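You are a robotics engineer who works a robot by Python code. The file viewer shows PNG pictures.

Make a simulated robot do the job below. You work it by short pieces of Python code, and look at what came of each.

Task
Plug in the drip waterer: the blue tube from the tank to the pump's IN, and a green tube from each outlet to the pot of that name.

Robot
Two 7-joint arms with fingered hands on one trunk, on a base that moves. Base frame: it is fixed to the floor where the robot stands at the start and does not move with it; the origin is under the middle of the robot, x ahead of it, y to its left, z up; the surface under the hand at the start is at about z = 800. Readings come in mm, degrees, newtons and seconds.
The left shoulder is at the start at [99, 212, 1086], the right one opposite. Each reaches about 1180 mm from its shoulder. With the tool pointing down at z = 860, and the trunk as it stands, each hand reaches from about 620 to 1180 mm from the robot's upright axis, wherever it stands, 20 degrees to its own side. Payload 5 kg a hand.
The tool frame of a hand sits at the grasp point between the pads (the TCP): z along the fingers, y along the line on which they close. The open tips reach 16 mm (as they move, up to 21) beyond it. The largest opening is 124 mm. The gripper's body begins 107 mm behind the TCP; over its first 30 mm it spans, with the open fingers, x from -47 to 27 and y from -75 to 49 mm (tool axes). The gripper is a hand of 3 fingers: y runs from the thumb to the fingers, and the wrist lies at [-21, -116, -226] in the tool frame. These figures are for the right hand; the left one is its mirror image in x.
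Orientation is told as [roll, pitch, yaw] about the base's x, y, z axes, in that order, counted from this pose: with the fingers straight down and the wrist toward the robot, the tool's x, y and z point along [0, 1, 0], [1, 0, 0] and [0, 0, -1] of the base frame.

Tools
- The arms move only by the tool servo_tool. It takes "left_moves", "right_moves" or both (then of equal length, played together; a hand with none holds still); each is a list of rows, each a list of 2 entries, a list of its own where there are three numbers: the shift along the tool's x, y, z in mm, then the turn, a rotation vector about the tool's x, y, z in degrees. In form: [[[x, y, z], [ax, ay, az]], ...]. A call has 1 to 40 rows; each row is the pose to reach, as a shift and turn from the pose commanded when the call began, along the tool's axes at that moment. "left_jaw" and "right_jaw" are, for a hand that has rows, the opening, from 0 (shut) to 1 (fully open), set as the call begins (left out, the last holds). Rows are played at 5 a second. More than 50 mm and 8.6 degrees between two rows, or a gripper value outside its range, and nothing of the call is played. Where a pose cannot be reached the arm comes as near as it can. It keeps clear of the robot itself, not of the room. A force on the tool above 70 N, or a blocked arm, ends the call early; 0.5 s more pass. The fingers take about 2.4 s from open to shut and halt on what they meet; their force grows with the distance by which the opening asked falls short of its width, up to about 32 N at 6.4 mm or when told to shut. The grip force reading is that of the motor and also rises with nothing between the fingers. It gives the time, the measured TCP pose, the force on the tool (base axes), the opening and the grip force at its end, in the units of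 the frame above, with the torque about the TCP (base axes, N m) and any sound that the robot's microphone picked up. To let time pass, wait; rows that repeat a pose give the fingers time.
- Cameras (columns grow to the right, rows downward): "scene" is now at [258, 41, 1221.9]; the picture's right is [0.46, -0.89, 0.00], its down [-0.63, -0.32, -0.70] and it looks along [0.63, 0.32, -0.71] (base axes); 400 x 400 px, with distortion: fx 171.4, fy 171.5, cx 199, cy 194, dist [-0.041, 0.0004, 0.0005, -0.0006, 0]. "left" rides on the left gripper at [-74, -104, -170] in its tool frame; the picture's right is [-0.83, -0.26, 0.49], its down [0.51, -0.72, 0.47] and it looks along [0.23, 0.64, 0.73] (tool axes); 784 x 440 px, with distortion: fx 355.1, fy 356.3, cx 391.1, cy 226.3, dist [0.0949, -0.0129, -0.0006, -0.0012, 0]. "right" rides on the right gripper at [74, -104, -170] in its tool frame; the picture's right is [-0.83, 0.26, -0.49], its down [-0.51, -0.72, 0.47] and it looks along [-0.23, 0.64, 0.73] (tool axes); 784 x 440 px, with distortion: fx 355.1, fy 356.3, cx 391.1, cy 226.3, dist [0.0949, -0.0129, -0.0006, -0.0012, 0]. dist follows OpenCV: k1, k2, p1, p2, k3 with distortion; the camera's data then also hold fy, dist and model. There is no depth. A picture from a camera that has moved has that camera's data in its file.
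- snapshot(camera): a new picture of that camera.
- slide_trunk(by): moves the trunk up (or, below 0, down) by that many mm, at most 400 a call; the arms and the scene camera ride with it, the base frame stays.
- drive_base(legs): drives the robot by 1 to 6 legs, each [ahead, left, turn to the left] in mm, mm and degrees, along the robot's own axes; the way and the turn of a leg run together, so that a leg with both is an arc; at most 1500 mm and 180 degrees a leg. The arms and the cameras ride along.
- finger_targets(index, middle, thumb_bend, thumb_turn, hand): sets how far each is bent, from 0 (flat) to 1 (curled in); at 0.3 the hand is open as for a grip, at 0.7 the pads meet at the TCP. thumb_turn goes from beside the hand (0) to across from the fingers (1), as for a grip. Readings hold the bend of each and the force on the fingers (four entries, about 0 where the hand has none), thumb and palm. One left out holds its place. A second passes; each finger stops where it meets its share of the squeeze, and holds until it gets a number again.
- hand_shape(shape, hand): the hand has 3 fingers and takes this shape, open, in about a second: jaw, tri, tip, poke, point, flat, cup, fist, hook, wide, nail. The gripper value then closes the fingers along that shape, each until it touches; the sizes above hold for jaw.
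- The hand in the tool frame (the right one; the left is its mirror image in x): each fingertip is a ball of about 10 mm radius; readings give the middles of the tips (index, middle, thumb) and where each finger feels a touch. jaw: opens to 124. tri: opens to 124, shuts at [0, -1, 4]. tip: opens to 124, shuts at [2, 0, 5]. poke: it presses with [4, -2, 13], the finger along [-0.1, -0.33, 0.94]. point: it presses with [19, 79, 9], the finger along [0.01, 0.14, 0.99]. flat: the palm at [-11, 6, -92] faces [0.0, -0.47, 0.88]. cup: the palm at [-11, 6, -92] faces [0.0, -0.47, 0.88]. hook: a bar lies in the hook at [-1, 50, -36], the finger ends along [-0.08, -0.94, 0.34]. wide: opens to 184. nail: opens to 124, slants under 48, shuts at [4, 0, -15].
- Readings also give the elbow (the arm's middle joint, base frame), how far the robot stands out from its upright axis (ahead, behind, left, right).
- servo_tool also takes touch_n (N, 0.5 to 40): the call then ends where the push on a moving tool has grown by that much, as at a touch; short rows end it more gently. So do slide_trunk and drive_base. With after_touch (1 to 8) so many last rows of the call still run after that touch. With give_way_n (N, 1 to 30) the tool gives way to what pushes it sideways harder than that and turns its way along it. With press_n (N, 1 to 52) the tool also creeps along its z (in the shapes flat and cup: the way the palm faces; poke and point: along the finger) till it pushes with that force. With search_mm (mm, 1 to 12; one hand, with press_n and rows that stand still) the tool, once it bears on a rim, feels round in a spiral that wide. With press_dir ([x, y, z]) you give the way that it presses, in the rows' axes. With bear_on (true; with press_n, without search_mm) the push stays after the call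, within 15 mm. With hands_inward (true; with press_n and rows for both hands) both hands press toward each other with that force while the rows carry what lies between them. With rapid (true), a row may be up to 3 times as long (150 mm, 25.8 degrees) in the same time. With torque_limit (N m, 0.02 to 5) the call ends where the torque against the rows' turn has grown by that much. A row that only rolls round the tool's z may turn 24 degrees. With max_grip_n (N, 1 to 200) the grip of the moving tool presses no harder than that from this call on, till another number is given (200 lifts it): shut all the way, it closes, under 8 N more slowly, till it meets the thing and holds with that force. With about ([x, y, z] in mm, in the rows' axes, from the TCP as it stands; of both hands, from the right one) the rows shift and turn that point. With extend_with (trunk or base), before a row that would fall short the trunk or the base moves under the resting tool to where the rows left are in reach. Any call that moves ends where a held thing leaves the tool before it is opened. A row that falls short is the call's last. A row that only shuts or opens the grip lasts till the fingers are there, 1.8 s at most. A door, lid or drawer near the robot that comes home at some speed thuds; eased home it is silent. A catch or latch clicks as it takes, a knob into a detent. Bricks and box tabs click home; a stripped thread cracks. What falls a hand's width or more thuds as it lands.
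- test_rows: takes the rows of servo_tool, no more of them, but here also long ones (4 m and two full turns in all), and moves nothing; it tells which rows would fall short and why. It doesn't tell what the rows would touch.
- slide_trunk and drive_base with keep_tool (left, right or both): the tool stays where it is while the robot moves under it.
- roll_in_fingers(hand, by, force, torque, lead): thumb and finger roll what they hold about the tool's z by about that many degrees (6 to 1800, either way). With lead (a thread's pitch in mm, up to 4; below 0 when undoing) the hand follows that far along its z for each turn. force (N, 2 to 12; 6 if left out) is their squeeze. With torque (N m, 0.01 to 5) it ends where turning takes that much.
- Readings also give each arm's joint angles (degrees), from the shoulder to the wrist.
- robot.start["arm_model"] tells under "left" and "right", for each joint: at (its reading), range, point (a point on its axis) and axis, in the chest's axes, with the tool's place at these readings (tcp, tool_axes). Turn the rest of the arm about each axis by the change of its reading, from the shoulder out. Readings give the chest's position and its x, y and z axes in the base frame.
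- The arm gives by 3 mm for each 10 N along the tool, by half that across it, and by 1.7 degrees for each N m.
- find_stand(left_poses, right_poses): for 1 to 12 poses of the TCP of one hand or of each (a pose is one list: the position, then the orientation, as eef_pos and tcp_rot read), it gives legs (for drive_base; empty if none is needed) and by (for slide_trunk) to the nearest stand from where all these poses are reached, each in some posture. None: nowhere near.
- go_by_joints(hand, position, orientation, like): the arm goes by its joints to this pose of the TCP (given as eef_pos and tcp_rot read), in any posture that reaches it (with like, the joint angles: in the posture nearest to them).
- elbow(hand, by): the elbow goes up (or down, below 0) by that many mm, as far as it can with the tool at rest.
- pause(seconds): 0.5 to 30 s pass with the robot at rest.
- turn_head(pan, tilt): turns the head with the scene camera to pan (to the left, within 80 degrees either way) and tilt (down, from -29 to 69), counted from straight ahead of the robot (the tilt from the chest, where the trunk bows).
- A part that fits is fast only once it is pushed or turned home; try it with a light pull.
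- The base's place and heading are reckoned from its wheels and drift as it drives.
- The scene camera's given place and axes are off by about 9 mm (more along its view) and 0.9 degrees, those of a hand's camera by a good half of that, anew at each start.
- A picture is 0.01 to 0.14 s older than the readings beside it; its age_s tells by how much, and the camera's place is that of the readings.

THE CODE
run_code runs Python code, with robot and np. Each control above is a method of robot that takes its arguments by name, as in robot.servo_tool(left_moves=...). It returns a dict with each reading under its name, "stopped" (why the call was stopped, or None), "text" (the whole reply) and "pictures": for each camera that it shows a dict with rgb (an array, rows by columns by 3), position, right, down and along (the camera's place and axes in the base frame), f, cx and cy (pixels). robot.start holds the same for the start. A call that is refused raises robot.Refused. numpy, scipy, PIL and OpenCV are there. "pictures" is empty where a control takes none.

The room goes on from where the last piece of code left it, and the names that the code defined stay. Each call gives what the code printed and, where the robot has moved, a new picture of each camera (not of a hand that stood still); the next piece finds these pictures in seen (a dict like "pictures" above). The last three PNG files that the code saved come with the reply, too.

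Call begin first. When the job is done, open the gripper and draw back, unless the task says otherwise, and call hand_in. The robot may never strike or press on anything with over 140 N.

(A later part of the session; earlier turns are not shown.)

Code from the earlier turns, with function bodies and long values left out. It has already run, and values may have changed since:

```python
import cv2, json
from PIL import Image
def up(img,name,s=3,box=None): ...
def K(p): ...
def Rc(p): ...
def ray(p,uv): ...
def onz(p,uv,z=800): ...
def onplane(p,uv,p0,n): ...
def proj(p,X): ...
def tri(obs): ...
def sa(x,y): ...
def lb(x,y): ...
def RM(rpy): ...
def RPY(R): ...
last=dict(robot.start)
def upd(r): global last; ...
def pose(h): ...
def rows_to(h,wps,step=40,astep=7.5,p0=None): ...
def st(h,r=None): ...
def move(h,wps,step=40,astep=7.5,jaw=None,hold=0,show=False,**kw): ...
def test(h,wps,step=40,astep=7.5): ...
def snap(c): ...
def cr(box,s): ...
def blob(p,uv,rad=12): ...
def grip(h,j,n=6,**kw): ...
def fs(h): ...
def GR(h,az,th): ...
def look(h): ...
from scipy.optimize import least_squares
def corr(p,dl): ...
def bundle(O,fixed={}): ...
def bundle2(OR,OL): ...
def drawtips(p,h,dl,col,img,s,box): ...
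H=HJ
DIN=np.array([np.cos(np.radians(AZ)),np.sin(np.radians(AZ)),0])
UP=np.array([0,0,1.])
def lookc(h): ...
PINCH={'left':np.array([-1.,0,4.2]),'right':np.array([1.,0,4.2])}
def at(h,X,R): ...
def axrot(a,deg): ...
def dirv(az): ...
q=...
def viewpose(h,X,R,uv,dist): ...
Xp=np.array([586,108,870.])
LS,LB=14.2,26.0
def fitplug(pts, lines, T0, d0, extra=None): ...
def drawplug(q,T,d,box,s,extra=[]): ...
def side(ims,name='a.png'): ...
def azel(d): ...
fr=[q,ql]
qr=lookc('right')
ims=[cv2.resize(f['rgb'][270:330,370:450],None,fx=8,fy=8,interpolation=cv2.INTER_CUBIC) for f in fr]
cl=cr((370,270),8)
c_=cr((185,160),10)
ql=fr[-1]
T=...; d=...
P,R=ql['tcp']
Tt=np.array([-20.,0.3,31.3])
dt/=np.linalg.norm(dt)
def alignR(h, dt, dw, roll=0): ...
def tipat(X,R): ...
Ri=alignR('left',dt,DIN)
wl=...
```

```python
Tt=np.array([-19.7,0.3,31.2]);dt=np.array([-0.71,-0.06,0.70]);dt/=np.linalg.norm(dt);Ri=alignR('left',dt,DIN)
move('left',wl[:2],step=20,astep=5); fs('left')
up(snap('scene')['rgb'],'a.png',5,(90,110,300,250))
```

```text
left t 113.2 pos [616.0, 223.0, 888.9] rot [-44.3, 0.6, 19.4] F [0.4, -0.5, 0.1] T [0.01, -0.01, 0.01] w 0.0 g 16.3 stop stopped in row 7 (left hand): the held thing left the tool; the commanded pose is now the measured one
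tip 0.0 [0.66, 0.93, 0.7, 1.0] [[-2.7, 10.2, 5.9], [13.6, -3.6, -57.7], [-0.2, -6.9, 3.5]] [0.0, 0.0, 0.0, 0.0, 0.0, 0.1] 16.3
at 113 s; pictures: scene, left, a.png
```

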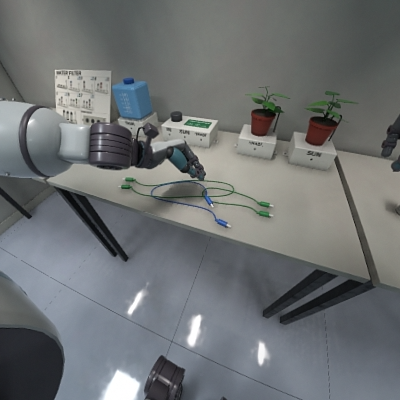

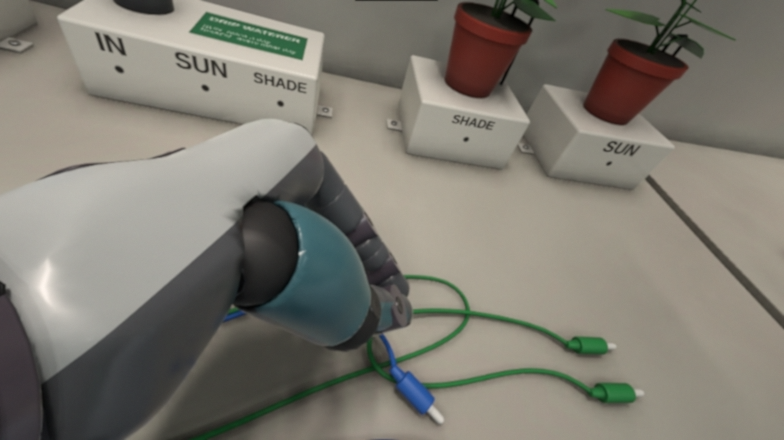

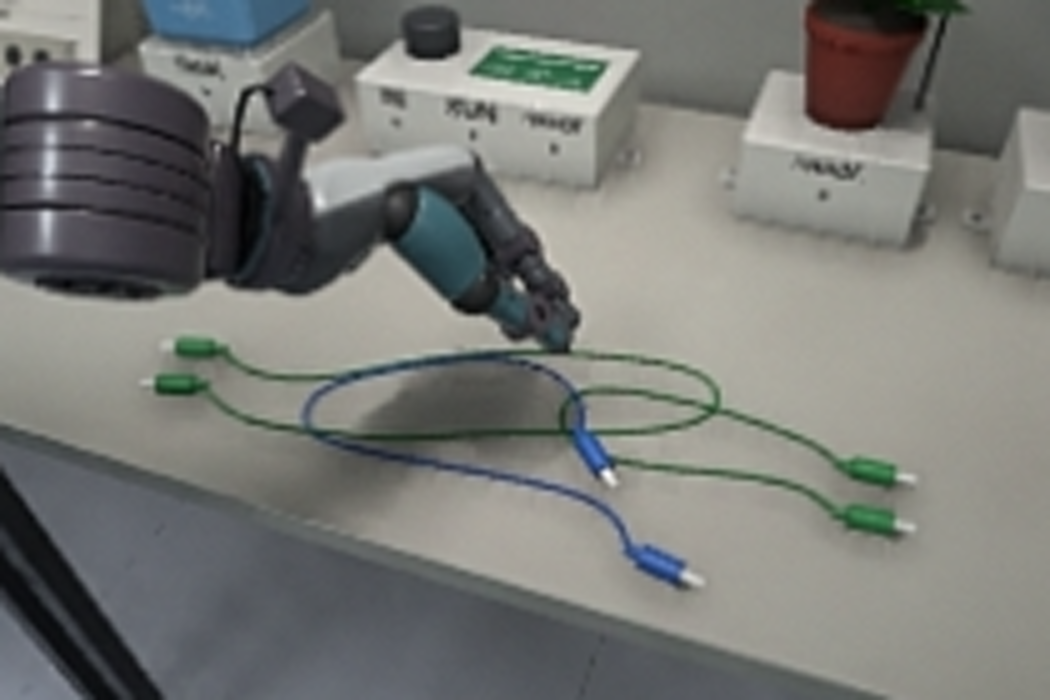

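```python
move('left',[((660,250,950),GR('left',-90,10))],jaw=0.2)
Xp=np.array([660,250,955.])
Pv,Rv,cam=viewpose('right',Xp,RM((0,-45,100)),(230,180),210);print(Pv,cam)
test('right',[((760,20,950),RM((0,-20,80))),(Pv,Rv)])
```

```text
left t 115.3 pos [658.4, 249.9, 952.7] rot [-10.4, 0.0, -0.2] F [-0.6, -0.3, 0.4] T [-0.01, -0.02, 0.01] w 25.9 g 0.1 stop None
[770.7 262.5 947.9] [732.8  56.7 992.7]
every row is in reach
right fingertips at the last pose, as now bent (base frame): [[765.0, 283.0, 963.0], [791.0, 223.0, 985.0], [773.0, 247.0, 927.0]]
at 115 s; pictures: scene, left
```

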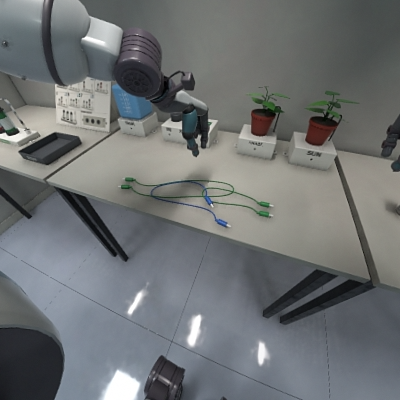

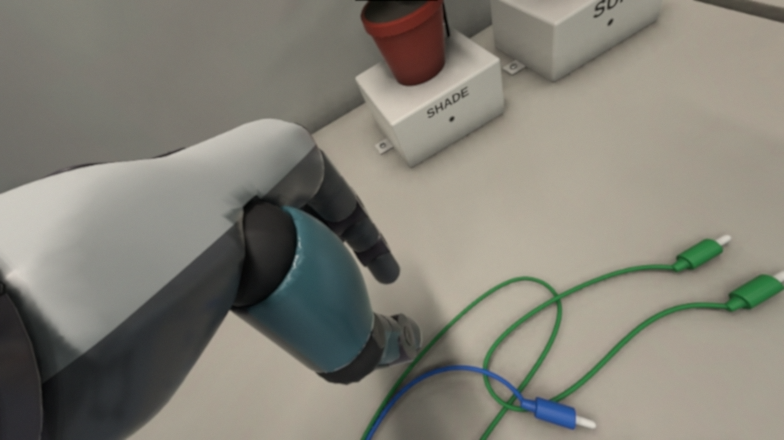

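```python
move('left',[((660,250,950),GR('left',-70,10))])
move('right',[((750,20,970),RM((0,-20,80))),(Pv,Rv)])
def rect(q,P,R,h,xs=0,s=9,yr=(-45,45),zr=(-55,25)):
    # picture resampled on the tool's y-z plane
    ys,zs=np.meshgrid(np.arange(yr[0],yr[1],1/s),np.arange(zr[0],zr[1],1/s))
    X=P+(np.stack([np.full(ys.size,xs),ys.ravel(),zs.ravel()],1))@R.T
    uv=proj(q,X).astype(np.float32).reshape(ys.shape+(2,));img=cv2.remap(q['rgb'],uv[...,0],uv[...,1],cv2.INTER_CUBIC)
    for y in range(-40,41,10): cv2.line(img,(int((y-yr[0])*s),0),(int((y-yr[0])*s),img.shape[0]),(255,255,0) if y==0 else (120,120,120),1)
    for z in range(-50,21,10): cv2.line(img,(0,int((z-zr[0])*s)),(img.shape[1],int((z-zr[0])*s)),(255,255,0) if z==0 else (120,120,120),1)
    return img
ims=[]
grip('left',0.11,6);fs('left');qr=lookc('right');ims.append(rect(qr,*pose('left'),'left'))
upd(robot.hand_shape(shape='nail',hand='left'))
for j in (0.2,0.11):
    grip('left',j,10);fs('left');qr=lookc('right');ims.append(rect(qr,*pose('left'),'left'))
side(ims[:1]);side(ims[1:],'b.png')
```

```text
left t 116.3 pos [661.9, 248.5, 947.3] rot [-9.8, -0.4, 20.3] F [-0.4, 0.9, 0.7] T [0.03, 0.0, -0.02] w 25.9 g 0.0 stop None
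right t 120.3 pos [768.9, 260.3, 949.0] rot [-0.2, -45.2, 100.3] F [-0.3, 0.0, 0.4] T [0.03, -0.01, 0.0] w 30.8 g 0.0 stop None
tip 13.5 [0.64, 0.93, 0.65, 1.0] [[-2.0, 17.2, 5.6], [13.2, -4.0, -56.3], [0.2, -18.0, 3.7]] [0.1, 0.0, 0.1, 0.1, 0.0, 0.1] 0.1
nail 24.7 [0.72, 0.93, 0.5, 1.0] [[-5.3, 22.9, -14.2], [13.2, -5.0, -56.8], [-3.8, -22.5, -16.8]] [0.1, 0.0, 0.1, 0.1, 0.1, 0.1] 0.1
nail 13.8 [0.73, 0.93, 0.5, 1.0] [[-4.7, 17.4, -14.2], [13.4, -3.9, -57.6], [-2.6, -17.7, -15.8]] [0.0, 0.1, 0.0, 0.1, 0.1, 0.0] 0.0
at 132 s; pictures: scene, right, left, a.png, b.png
```

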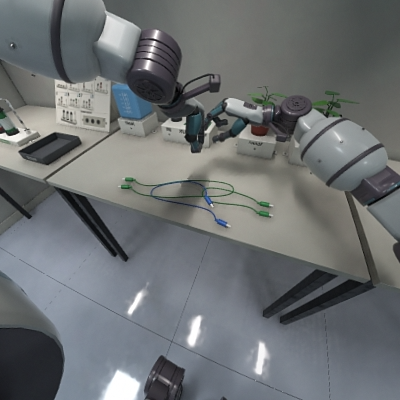

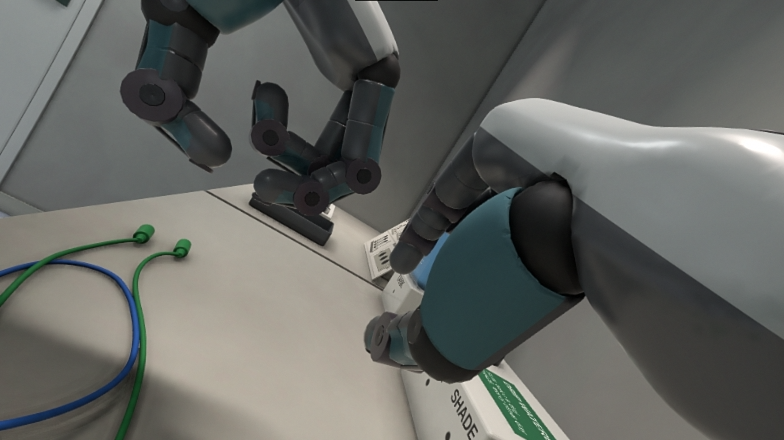

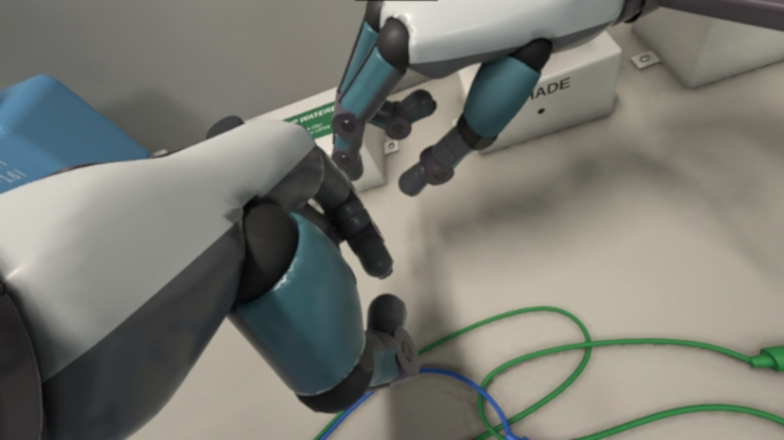

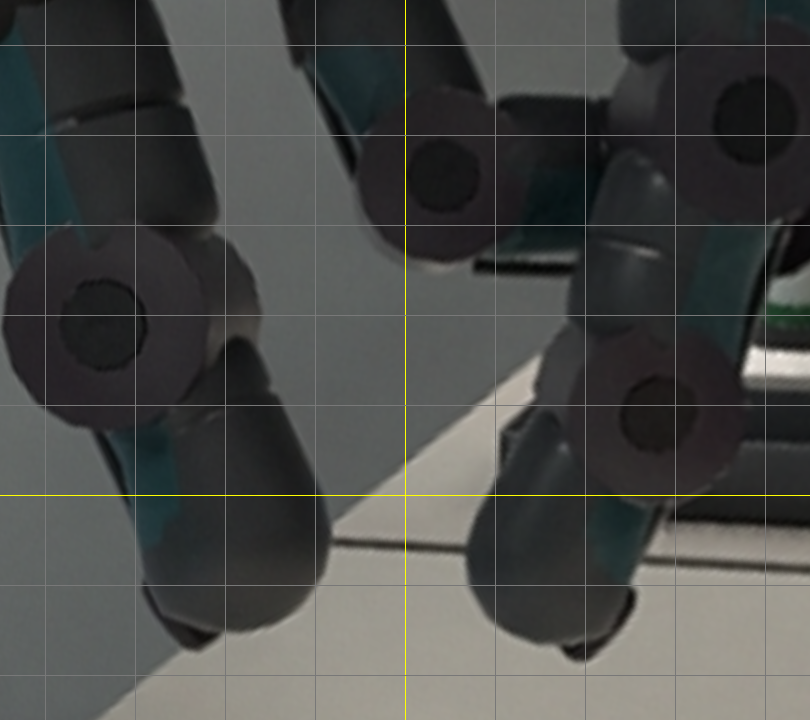

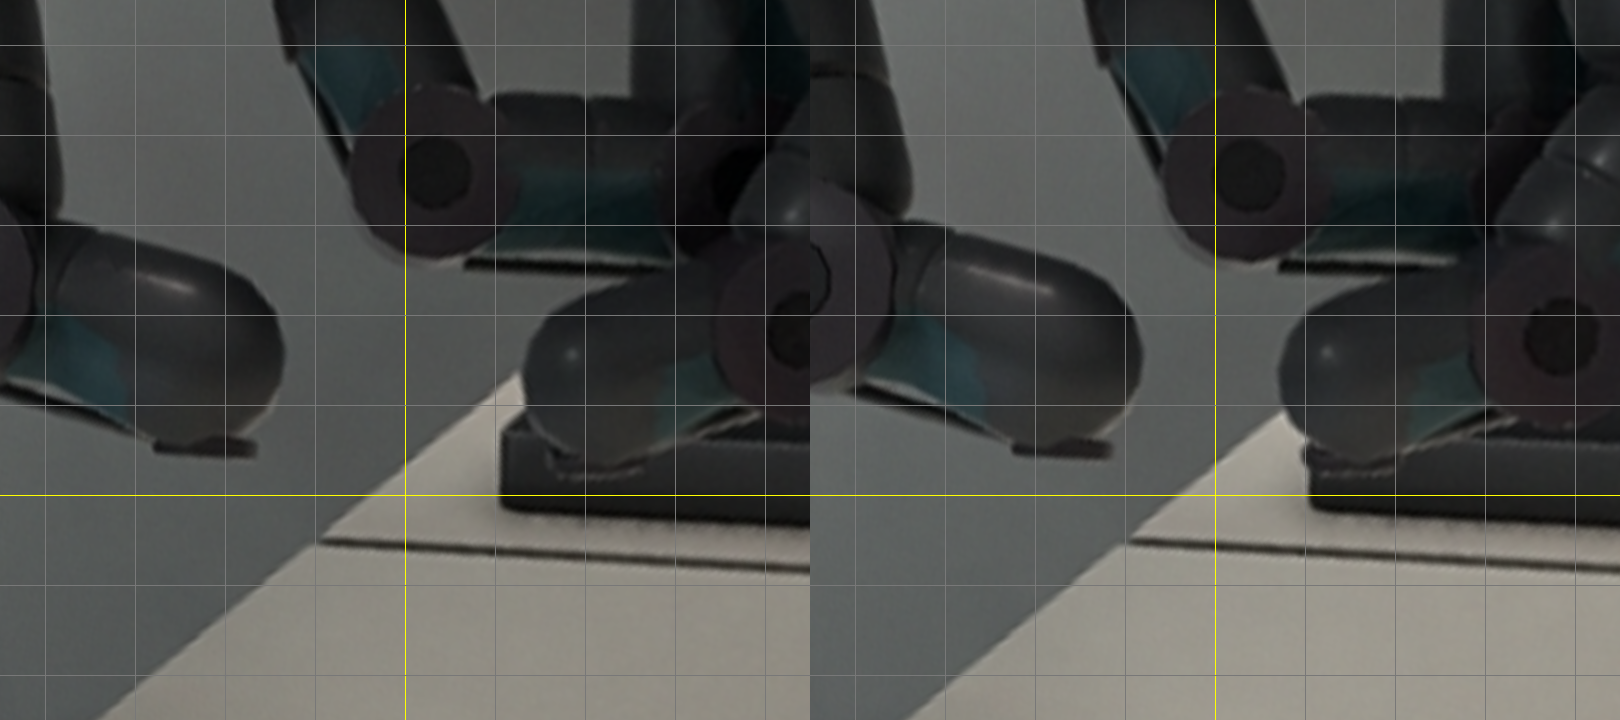

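```python
upd(robot.hand_shape(shape='tip',hand='left')); grip('left',0.2,8)
move('left',[((650,330,960),GR('left',-100,15))])
Pv,Rv,cam=viewpose('right',(605,185,808),RM((0,0,90)),(230,220),270);print(Pv,cam)
move('right',[((745,130,930),RM((0,-20,90))),(Pv,Rv)])
qr=lookc('right');up(qr['rgb'],'a.png',7,(150,150,320,280))
```

```text
left t 137.7 pos [648.9, 329.3, 960.4] rot [-15.2, 0.2, -10.4] F [-0.3, 0.2, -0.3] T [-0.01, -0.04, 0.0] w 23.9 g 0.1 stop None
[713.8 160.4 870.7] [ 640.8   53.4 1041. ]
right t 139.5 pos [712.8, 161.5, 870.6] rot [0.1, -0.1, 89.6] F [0.3, -0.1, 0.5] T [0.0, -0.02, 0.01] w 30.8 g 0.1 stop None
at 140 s; pictures: scene, right, left, a.png
```

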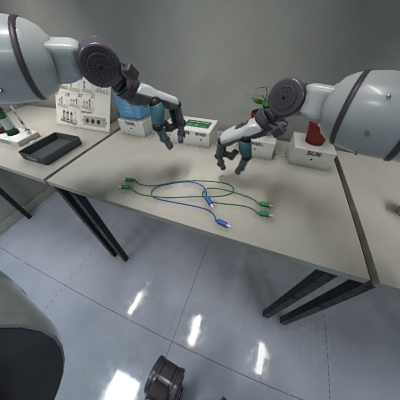

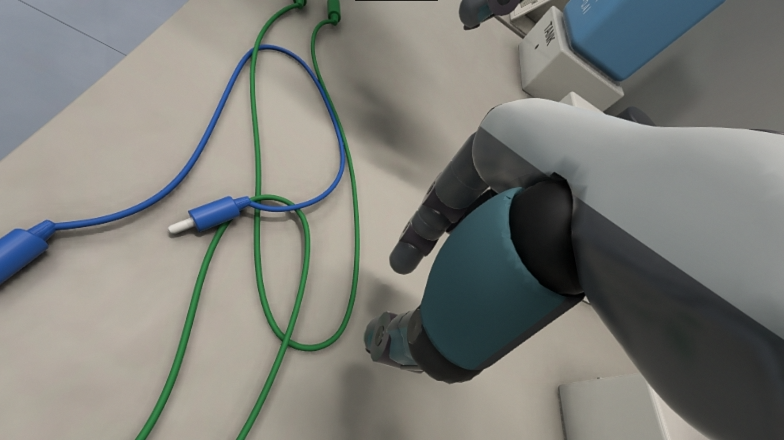

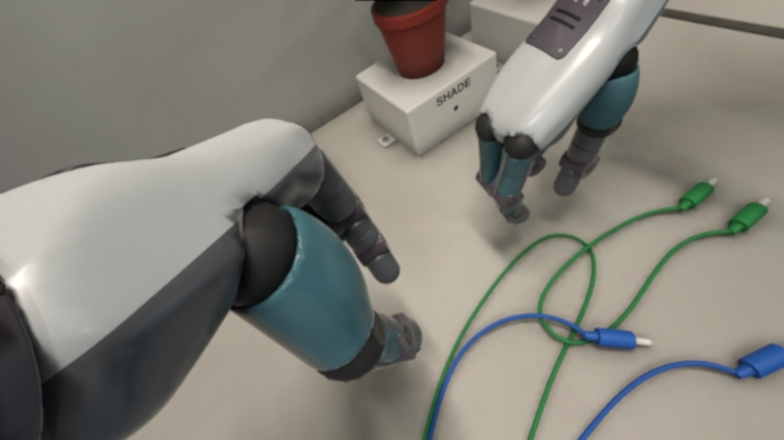

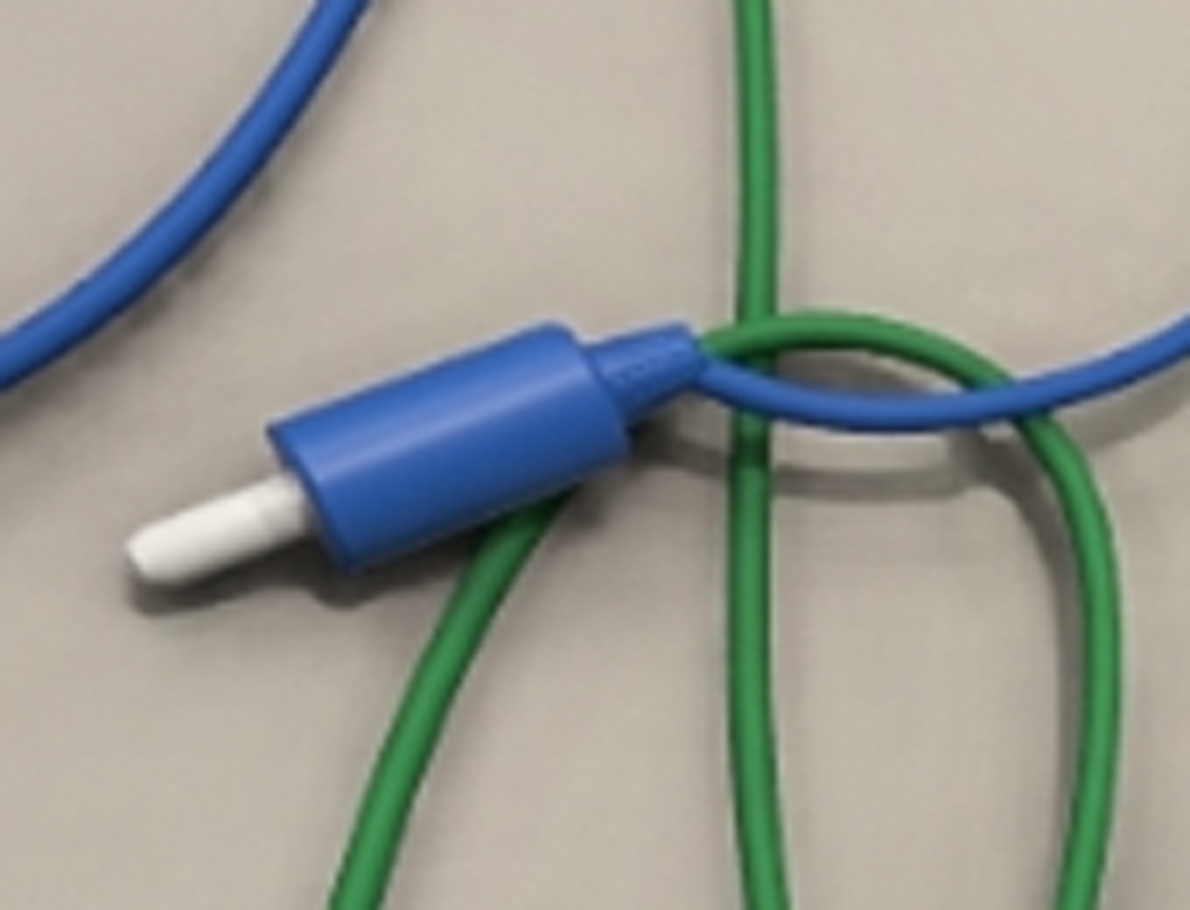

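```python
ql=lookc('left');up(ql['rgb'],'a.png',9,(560,300,670,380))
```

```text
at 140 s; pictures: scene, a.png
```

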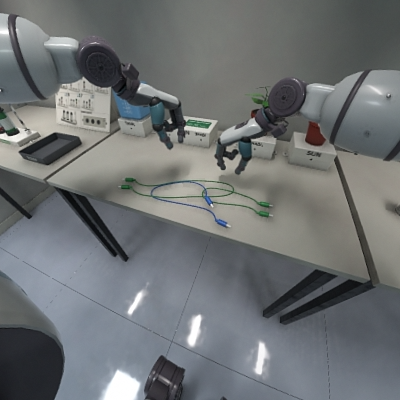

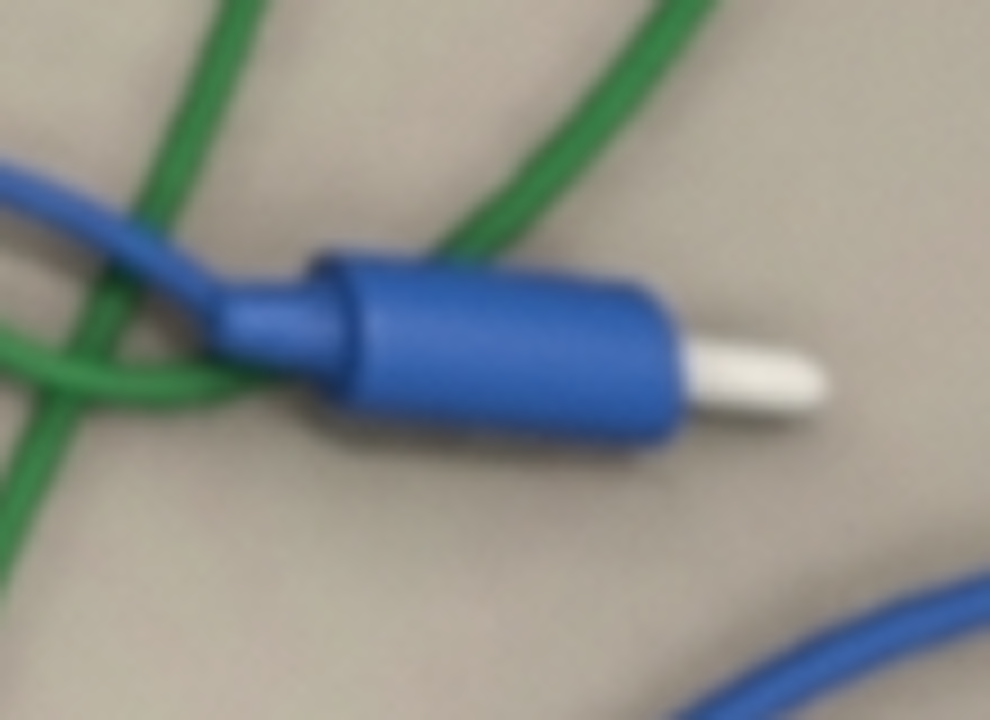

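```python
c_=cr((150,150),7);cl=cr((560,300),9)
T,e=tri([(qr,c_(138,568)),(ql,cl(822,385))]);B_,e2=tri([(qr,c_(692,352)),(ql,cl(218,318))]);d=(T-B_)/np.linalg.norm(T-B_)
print(T,e,B_,e2,np.linalg.norm(T-B_),azel(d),'pinch',T-28*d)
print([onz(qr,c_(*p),802) for p in [(560,490),(480,590),(410,720)]])
move('right',[((740,60,950),RM((0,-10,80))),((720,-200,1020),RM((0,0,10)))])
az=azel(d)[0]
for th in (5,25,40): test('left',[at('left',(600,200,870),GR('left',az,th)),at('left',T-28*d,GR('left',az,th))])
```

```text
[580.  160.6 802.5] [0.5, 0.5] [606.9 202.  812.3] [0.3, 0.3] 50.35035350860659 (np.float64(-123.0), np.float64(-11.2)) pinch [595.  183.6 807.9]
[array([603.8, 187.2, 802. ]), array([603.7, 173.8, 802. ]), array([605.8, 159.2, 802. ])]
right t 143.7 pos [721.8, -199.0, 1019.6] rot [0.4, -0.2, 10.1] F [0.1, 0.5, 0.6] T [0.0, -0.01, 0.01] w 30.8 g 0.1 stop None
every row is in reach
left fingertips at the last pose, as now bent (base frame): [[614.0, 170.0, 806.0], [602.0, 202.0, 866.0], [576.0, 196.0, 807.0]]
every row is in reach
left fingertips at the last pose, as now bent (base frame): [[614.0, 170.0, 806.0], [612.0, 217.0, 855.0], [576.0, 196.0, 807.0]]
every row is in reach
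left fingertips at the last pose, as now bent (base frame): [[614.0, 170.0, 807.0], [618.0, 227.0, 844.0], [576.0, 196.0, 806.0]]
at 144 s; pictures: scene, right
```

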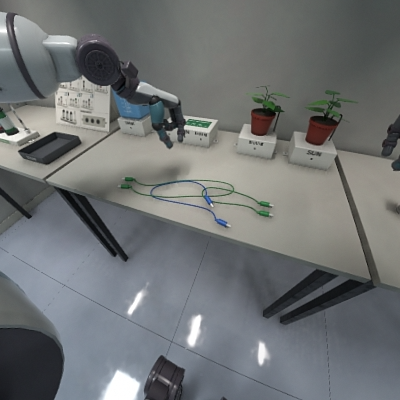

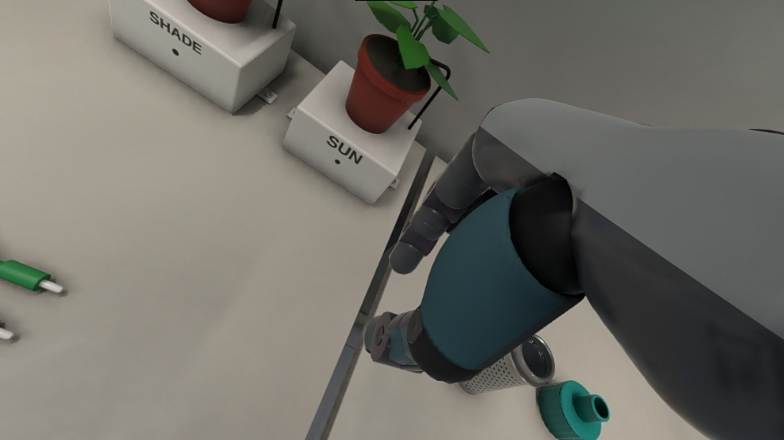

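```python
Xg=T-28*d; Rg=axrot(dirv(az),-1.5)@GR('left',az,26)
move('left',[at('left',Xg+[0,0,60],Rg)]);move('left',[at('left',Xg+[0,0,22],Rg)],hold=1)
def touchinfo(h):
    P,R=pose(h);print('pinch',P+R@PINCH[h],'touch',last.get(h+'_touch'),last[h+'_finger forces'],'tips',last[h+'_fingertips'][::2],'w',last[h+'_width'],'g',last[h+'_gripper_force'])
def upd(r):
    global last
    for k in ('left_touch','right_touch'):
        if 'clock' in r: last.pop(k,None)
    for k,v in r.items():
        if k!='pictures': last[k]=v
    return r
move('left',[at('left',Xg+[0,0,0],Rg)],step=2,touch_n=2.5);touchinfo('left')
ql=lookc('left'); side([drawplug(ql,T,d,(340,240,470,370),8)])
```

```text
left t 145.2 pos [595.5, 184.6, 869.3] rot [-25.9, 1.9, -32.8] F [0.3, 0.6, 0.5] T [-0.02, 0.02, 0.0] w 23.9 g 0.1 stop None
left t 146.1 pos [598.7, 185.0, 833.9] rot [-26.3, 1.2, -32.7] F [-0.8, -0.8, -0.2] T [0.01, 0.03, 0.0] w 23.9 g 0.1 stop None
left t 148.8 pos [596.9, 187.5, 816.6] rot [-26.0, 1.3, -33.2] F [0.0, 0.8, -0.3] T [0.0, -0.01, 0.0] w 26.7 g 0.1 stop stopped in row 11 (left hand): the force on the tool changed by as much as was asked; the commanded pose now lies on the row's line, as far along as the tool got
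pinch [595.3 185.2 813.3] touch None [0.1, 0.0, 0.1, 0.0, 0.0, 0.0] tips [[-2.5, 23.2, 5.3], [-0.4, -23.0, 3.6]] w 26.7 g 0.1
at 149 s; pictures: scene, left, a.png
```

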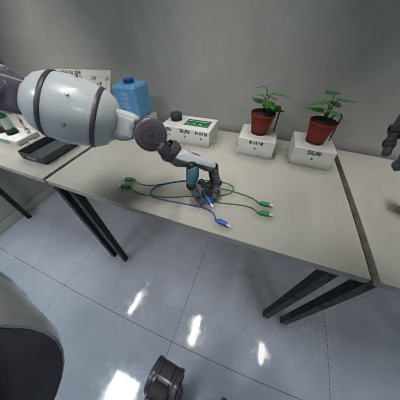

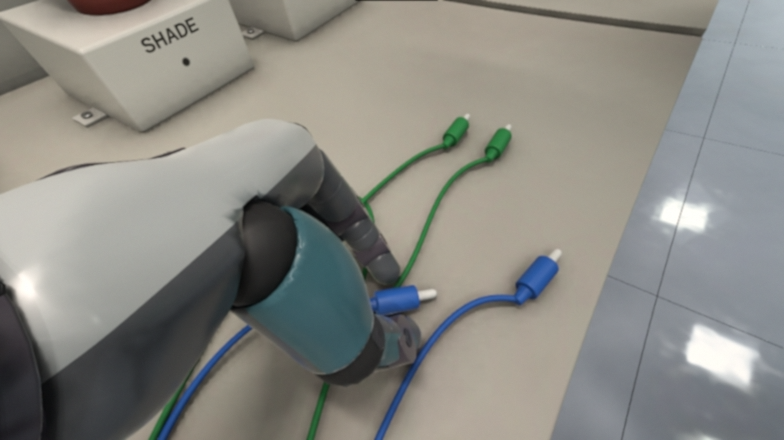

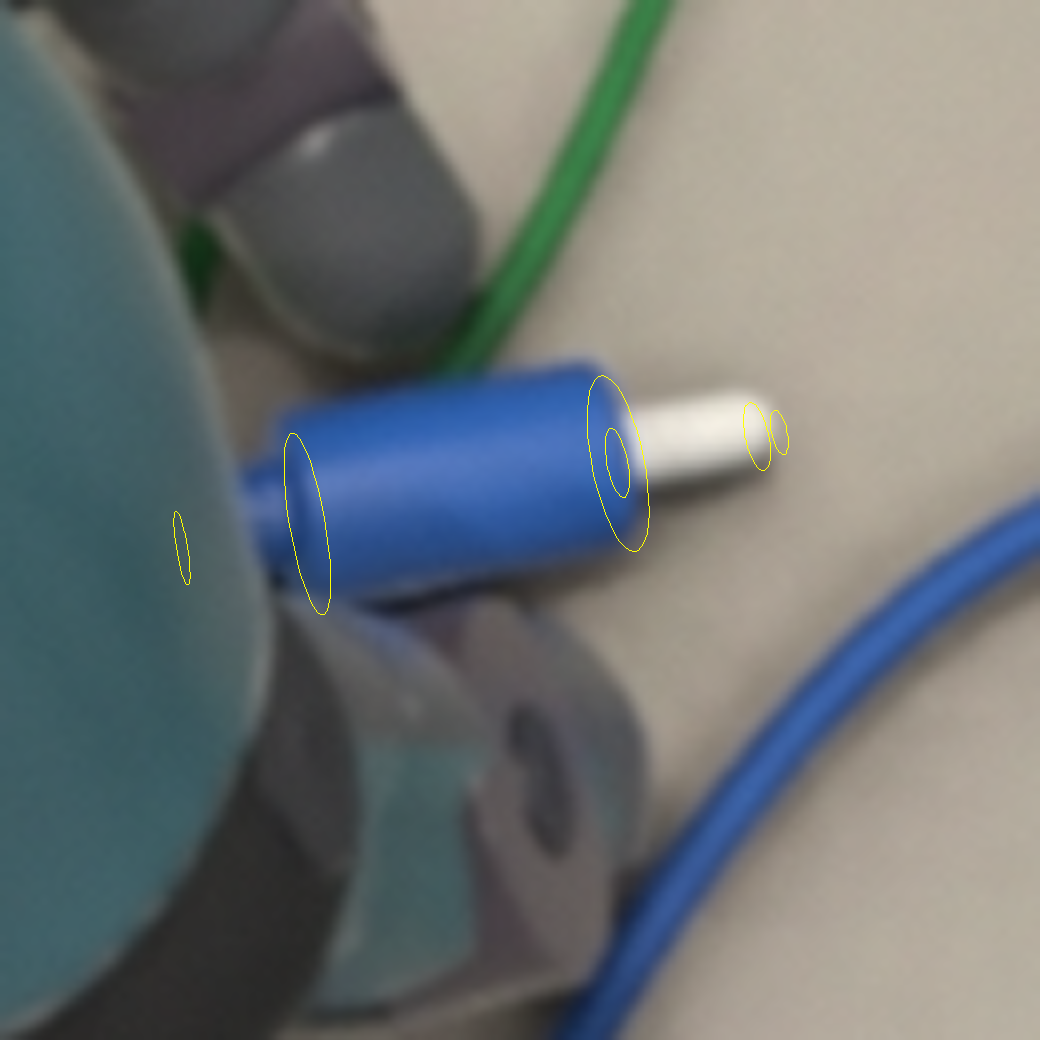

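```python
P,R=pose('left');dn=(R.T@[0,0,-1.]).tolist()
r=grip('left',0.0,10,press_n=2.5,press_dir=dn,max_grip_n=10);print(r['text'].split('right_eef')[0][-600:],r['stopped']);touchinfo('left')
ql=lookc('left'); side([drawplug(ql,T,d,(340,240,470,370),8)])
```

```text
clock: 152.5
left_eef_pos: [597.0, 187.3, 816.8]
left_tcp_rot: [-26.0, 1.3, -33.2]
left_ft_force: [0.2, -0.3, 2.1]
left_mean force: [-0.17, 0.17, 2.69]
left_wrist_torque: [-0.01, 0.04, 0.04]
left_width: 4.5
left_gripper_force: 10.0
left_shape: tip
left_bend: [0.66, 1.0, 0.68, 1.0]
left_finger forces: [11.1, 0.0, 0.0, 0.0, 13.2, 0.0]
left_fingertips: [[-2.7, 11.6, 5.6], [13.2, -2.9, -70.8], [0.3, -16.0, 4.1]]
left_touch: [[-1.3, 5.7, 6.9], -, [1.4, -10.4, 7.0]]
left_joint angles: [-12.9, 115.7, 32.0, 124.6, 115.2, -23.7, 9.7]
left_elbow: [289.9, 632.8, 1204.3]
 None
pinch [595.4 185.  813.5] touch [[-1.3, 5.7, 6.9], None, [1.4, -10.4, 7.0]] [11.1, 0.0, 0.0, 0.0, 13.2, 0.0] tips [[-2.7, 11.6, 5.6], [0.3, -16.0, 4.1]] w 4.5 g 10.0
at 153 s; pictures: scene, left, a.png
```

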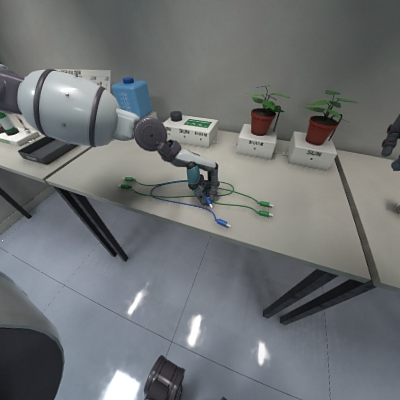

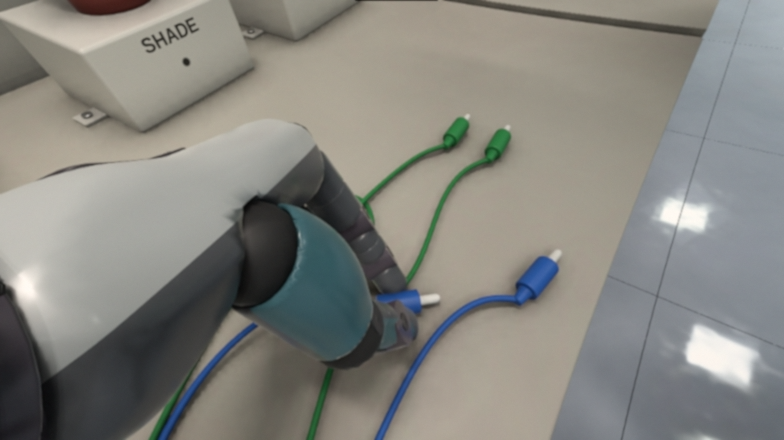

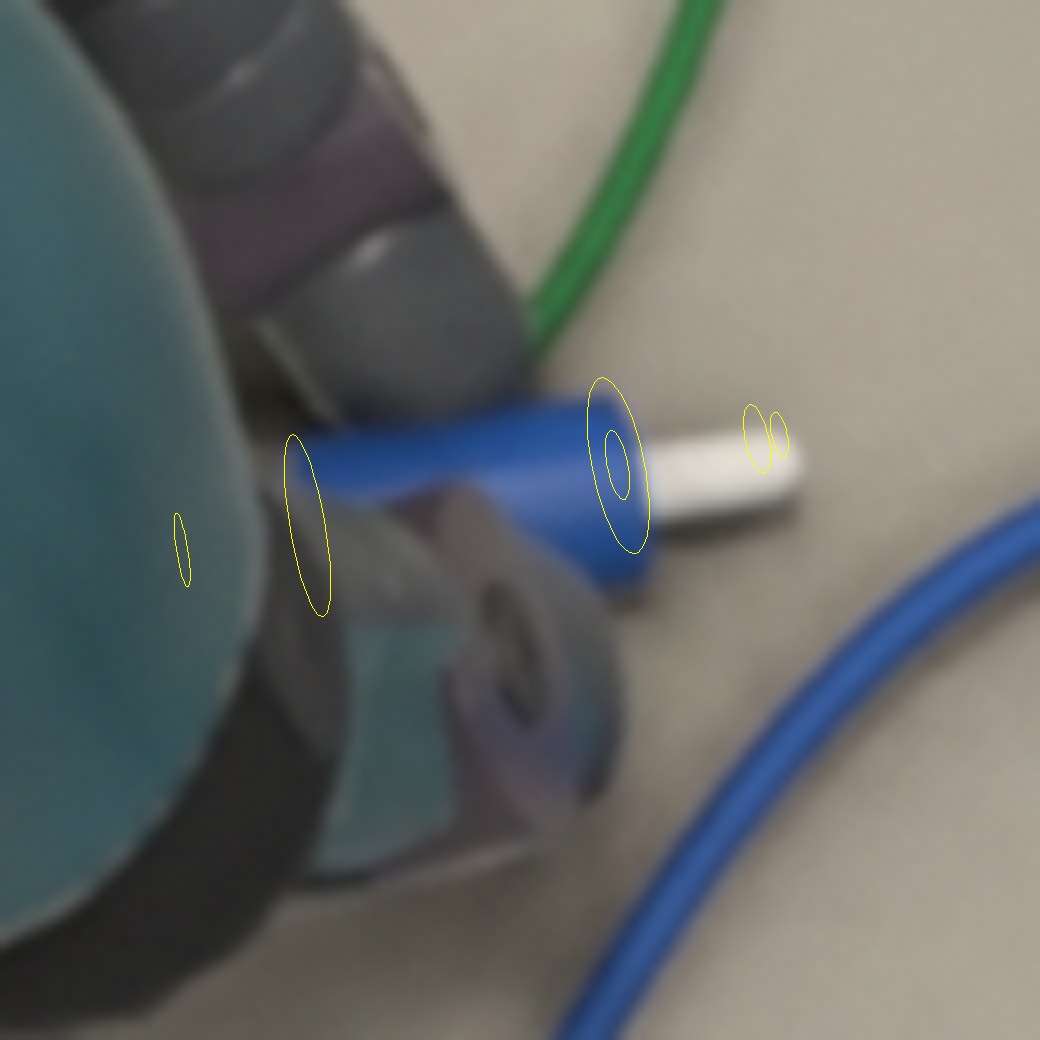

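```python
P,R=pose('left')
move('left',[(P+[0,0,22],R)],step=6,hold=2);touchinfo('left')
fr=[lookc('left')]
for i in range(3):
    move('left',[(P+[15,15,26],axrot(UP,12)@R),(P+[0,0,22],R)],step=10,astep=4,hold=8);touchinfo('left');fr.append(lookc('left'))
ims=[cv2.resize(f['rgb'][270:330,370:450],None,fx=8,fy=8,interpolation=cv2.INTER_CUBIC) for f in fr]
Image.fromarray(np.vstack([np.hstack(ims[:2]),np.hstack(ims[2:])])).save('a.png')
```

```text
left t 154.3 pos [595.7, 187.5, 839.5] rot [-26.0, 1.2, -33.2] F [0.3, -0.1, -0.1] T [-0.04, 0.0, -0.02] w 4.5 g 9.5 stop None
pinch [594.1 185.2 836.2] touch [[-0.9, 5.8, 7.9], None, [1.2, -7.9, 6.2]] [10.4, 0.1, 0.0, 0.0, 11.1, 0.0] tips [[-2.7, 11.6, 5.6], [0.8, -15.8, 4.0]] w 4.5 g 9.5
left t 157.8 pos [598.5, 188.4, 838.5] rot [-25.7, 1.4, -33.3] F [0.3, -0.1, -0.1] T [0.03, 0.0, 0.01] w 4.5 g 9.6 stop None
pinch [596.9 186.2 835.2] touch [[-0.6, 5.5, 7.6], None, [0.4, -7.7, 6.0]] [10.1, 0.0, 0.0, 0.0, 11.0, 0.0] tips [[-2.7, 11.6, 5.6], [0.8, -15.8, 4.0]] w 4.5 g 9.6
left t 161.4 pos [595.5, 184.9, 838.0] rot [-25.9, 1.4, -33.3] F [-0.6, 0.1, -0.1] T [-0.03, 0.01, 0.0] w 4.5 g 9.7 stop None
pinch [593.9 182.7 834.7] touch [[-0.6, 6.2, 7.1], None, [1.3, -8.5, 5.4]] [10.0, 0.0, 0.1, 0.1, 10.8, 0.0] tips [[-2.7, 11.6, 5.6], [0.8, -15.8, 4.0]] w 4.5 g 9.7
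left t 165.2 pos [598.6, 187.9, 839.1] rot [-26.1, 1.3, -32.7] F [-0.6, -0.2, 0.2] T [-0.02, 0.0, 0.05] w 4.0 g 10.2 stop None
pinch [597.1 185.6 835.8] touch [[-1.0, 6.0, 8.5], None, [1.4, -7.7, 5.1]] [9.2, 0.0, 0.0, 0.1, 9.8, 0.0] tips [[-2.7, 11.6, 5.6], [0.8, -15.8, 4.0]] w 4.0 g 10.2
at 166 s; pictures: scene, left, a.png
```

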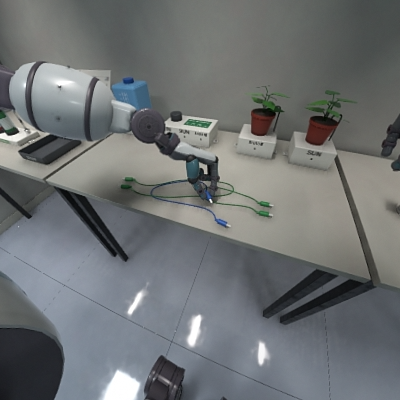

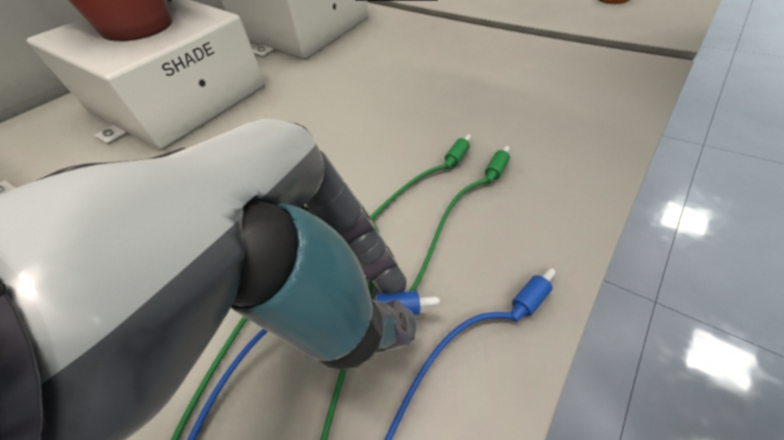

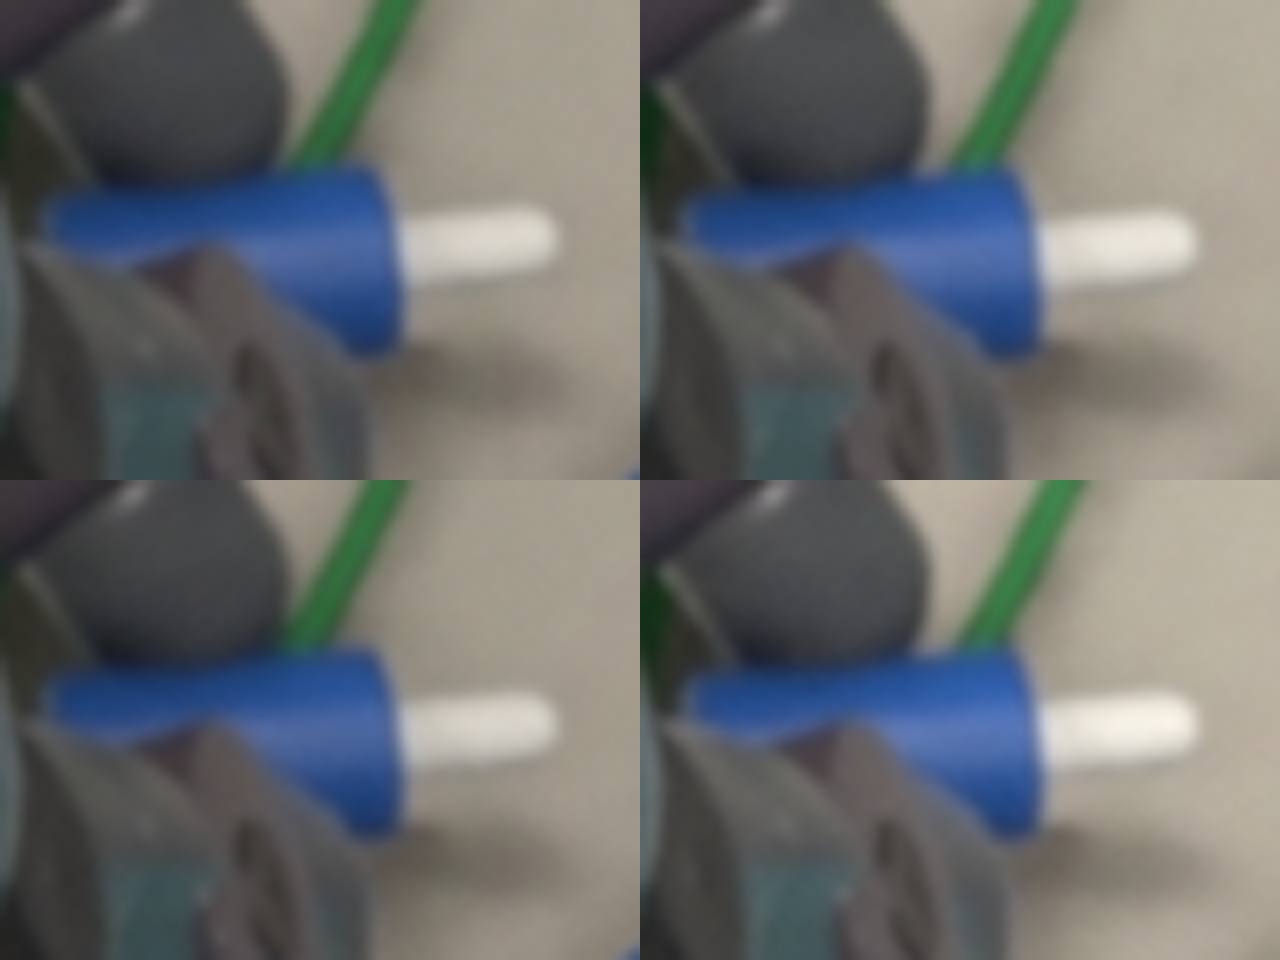

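```python
P,R=pose('left')
move('left',[(P+[15,15,18],axrot(UP,20)@R)],step=10,astep=4)
P,R=pose('left');Xp=P+R@np.array([-12,0,18])
Pv,Rv,cam=viewpose('right',Xp,RM((10,-28,115)),(220,200),230);print(Pv,cam)
move('right',[((730,-40,950),RM((0,-10,70))),(Pv+[0,-30,30],Rv),(Pv,Rv)])
qr=lookc('right');ql=lookc('left');touchinfo('left')
def crop(q,c,w=45,h=40,s=9):
    u,v=int(c[0]),int(c[1]);box=(max(0,u-w),max(0,v-h),u+w,v+h)
    return cv2.resize(q['rgb'][box[1]:box[3],box[0]:box[2]],None,fx=s,fy=s,interpolation=cv2.INTER_CUBIC),cr(box,s),box
i1,cl,bl=crop(ql,(410,300));i2,c_,br=crop(qr,proj(qr,Xp));side([i1],'a.png');side([i2],'b.png')
```

```text
left t 167.2 pos [614.1, 203.2, 857.6] rot [-26.4, 1.2, -13.0] F [-0.4, 0.0, 0.9] T [0.01, 0.0, 0.0] w 4.0 g 10.3 stop None
[719.1 224.1 844.6] [756.5  43.8 953.6]
right t 171.8 pos [717.2, 225.6, 844.8] rot [9.7, -28.1, 115.2] F [-0.4, 0.3, -0.1] T [-0.01, -0.02, 0.0] w 30.8 g 0.0 stop None
pinch [613.5 200.2 854.2] touch [[-0.7, 4.4, 6.8], None, [0.4, -8.7, 6.1]] [10.0, 0.0, 0.1, 0.0, 10.6, 0.0] tips [[-2.7, 11.6, 5.6], [-0.3, -17.2, 3.6]] w 5.4 g 10.2
at 173 s; pictures: scene, right, left, a.png, b.png
```

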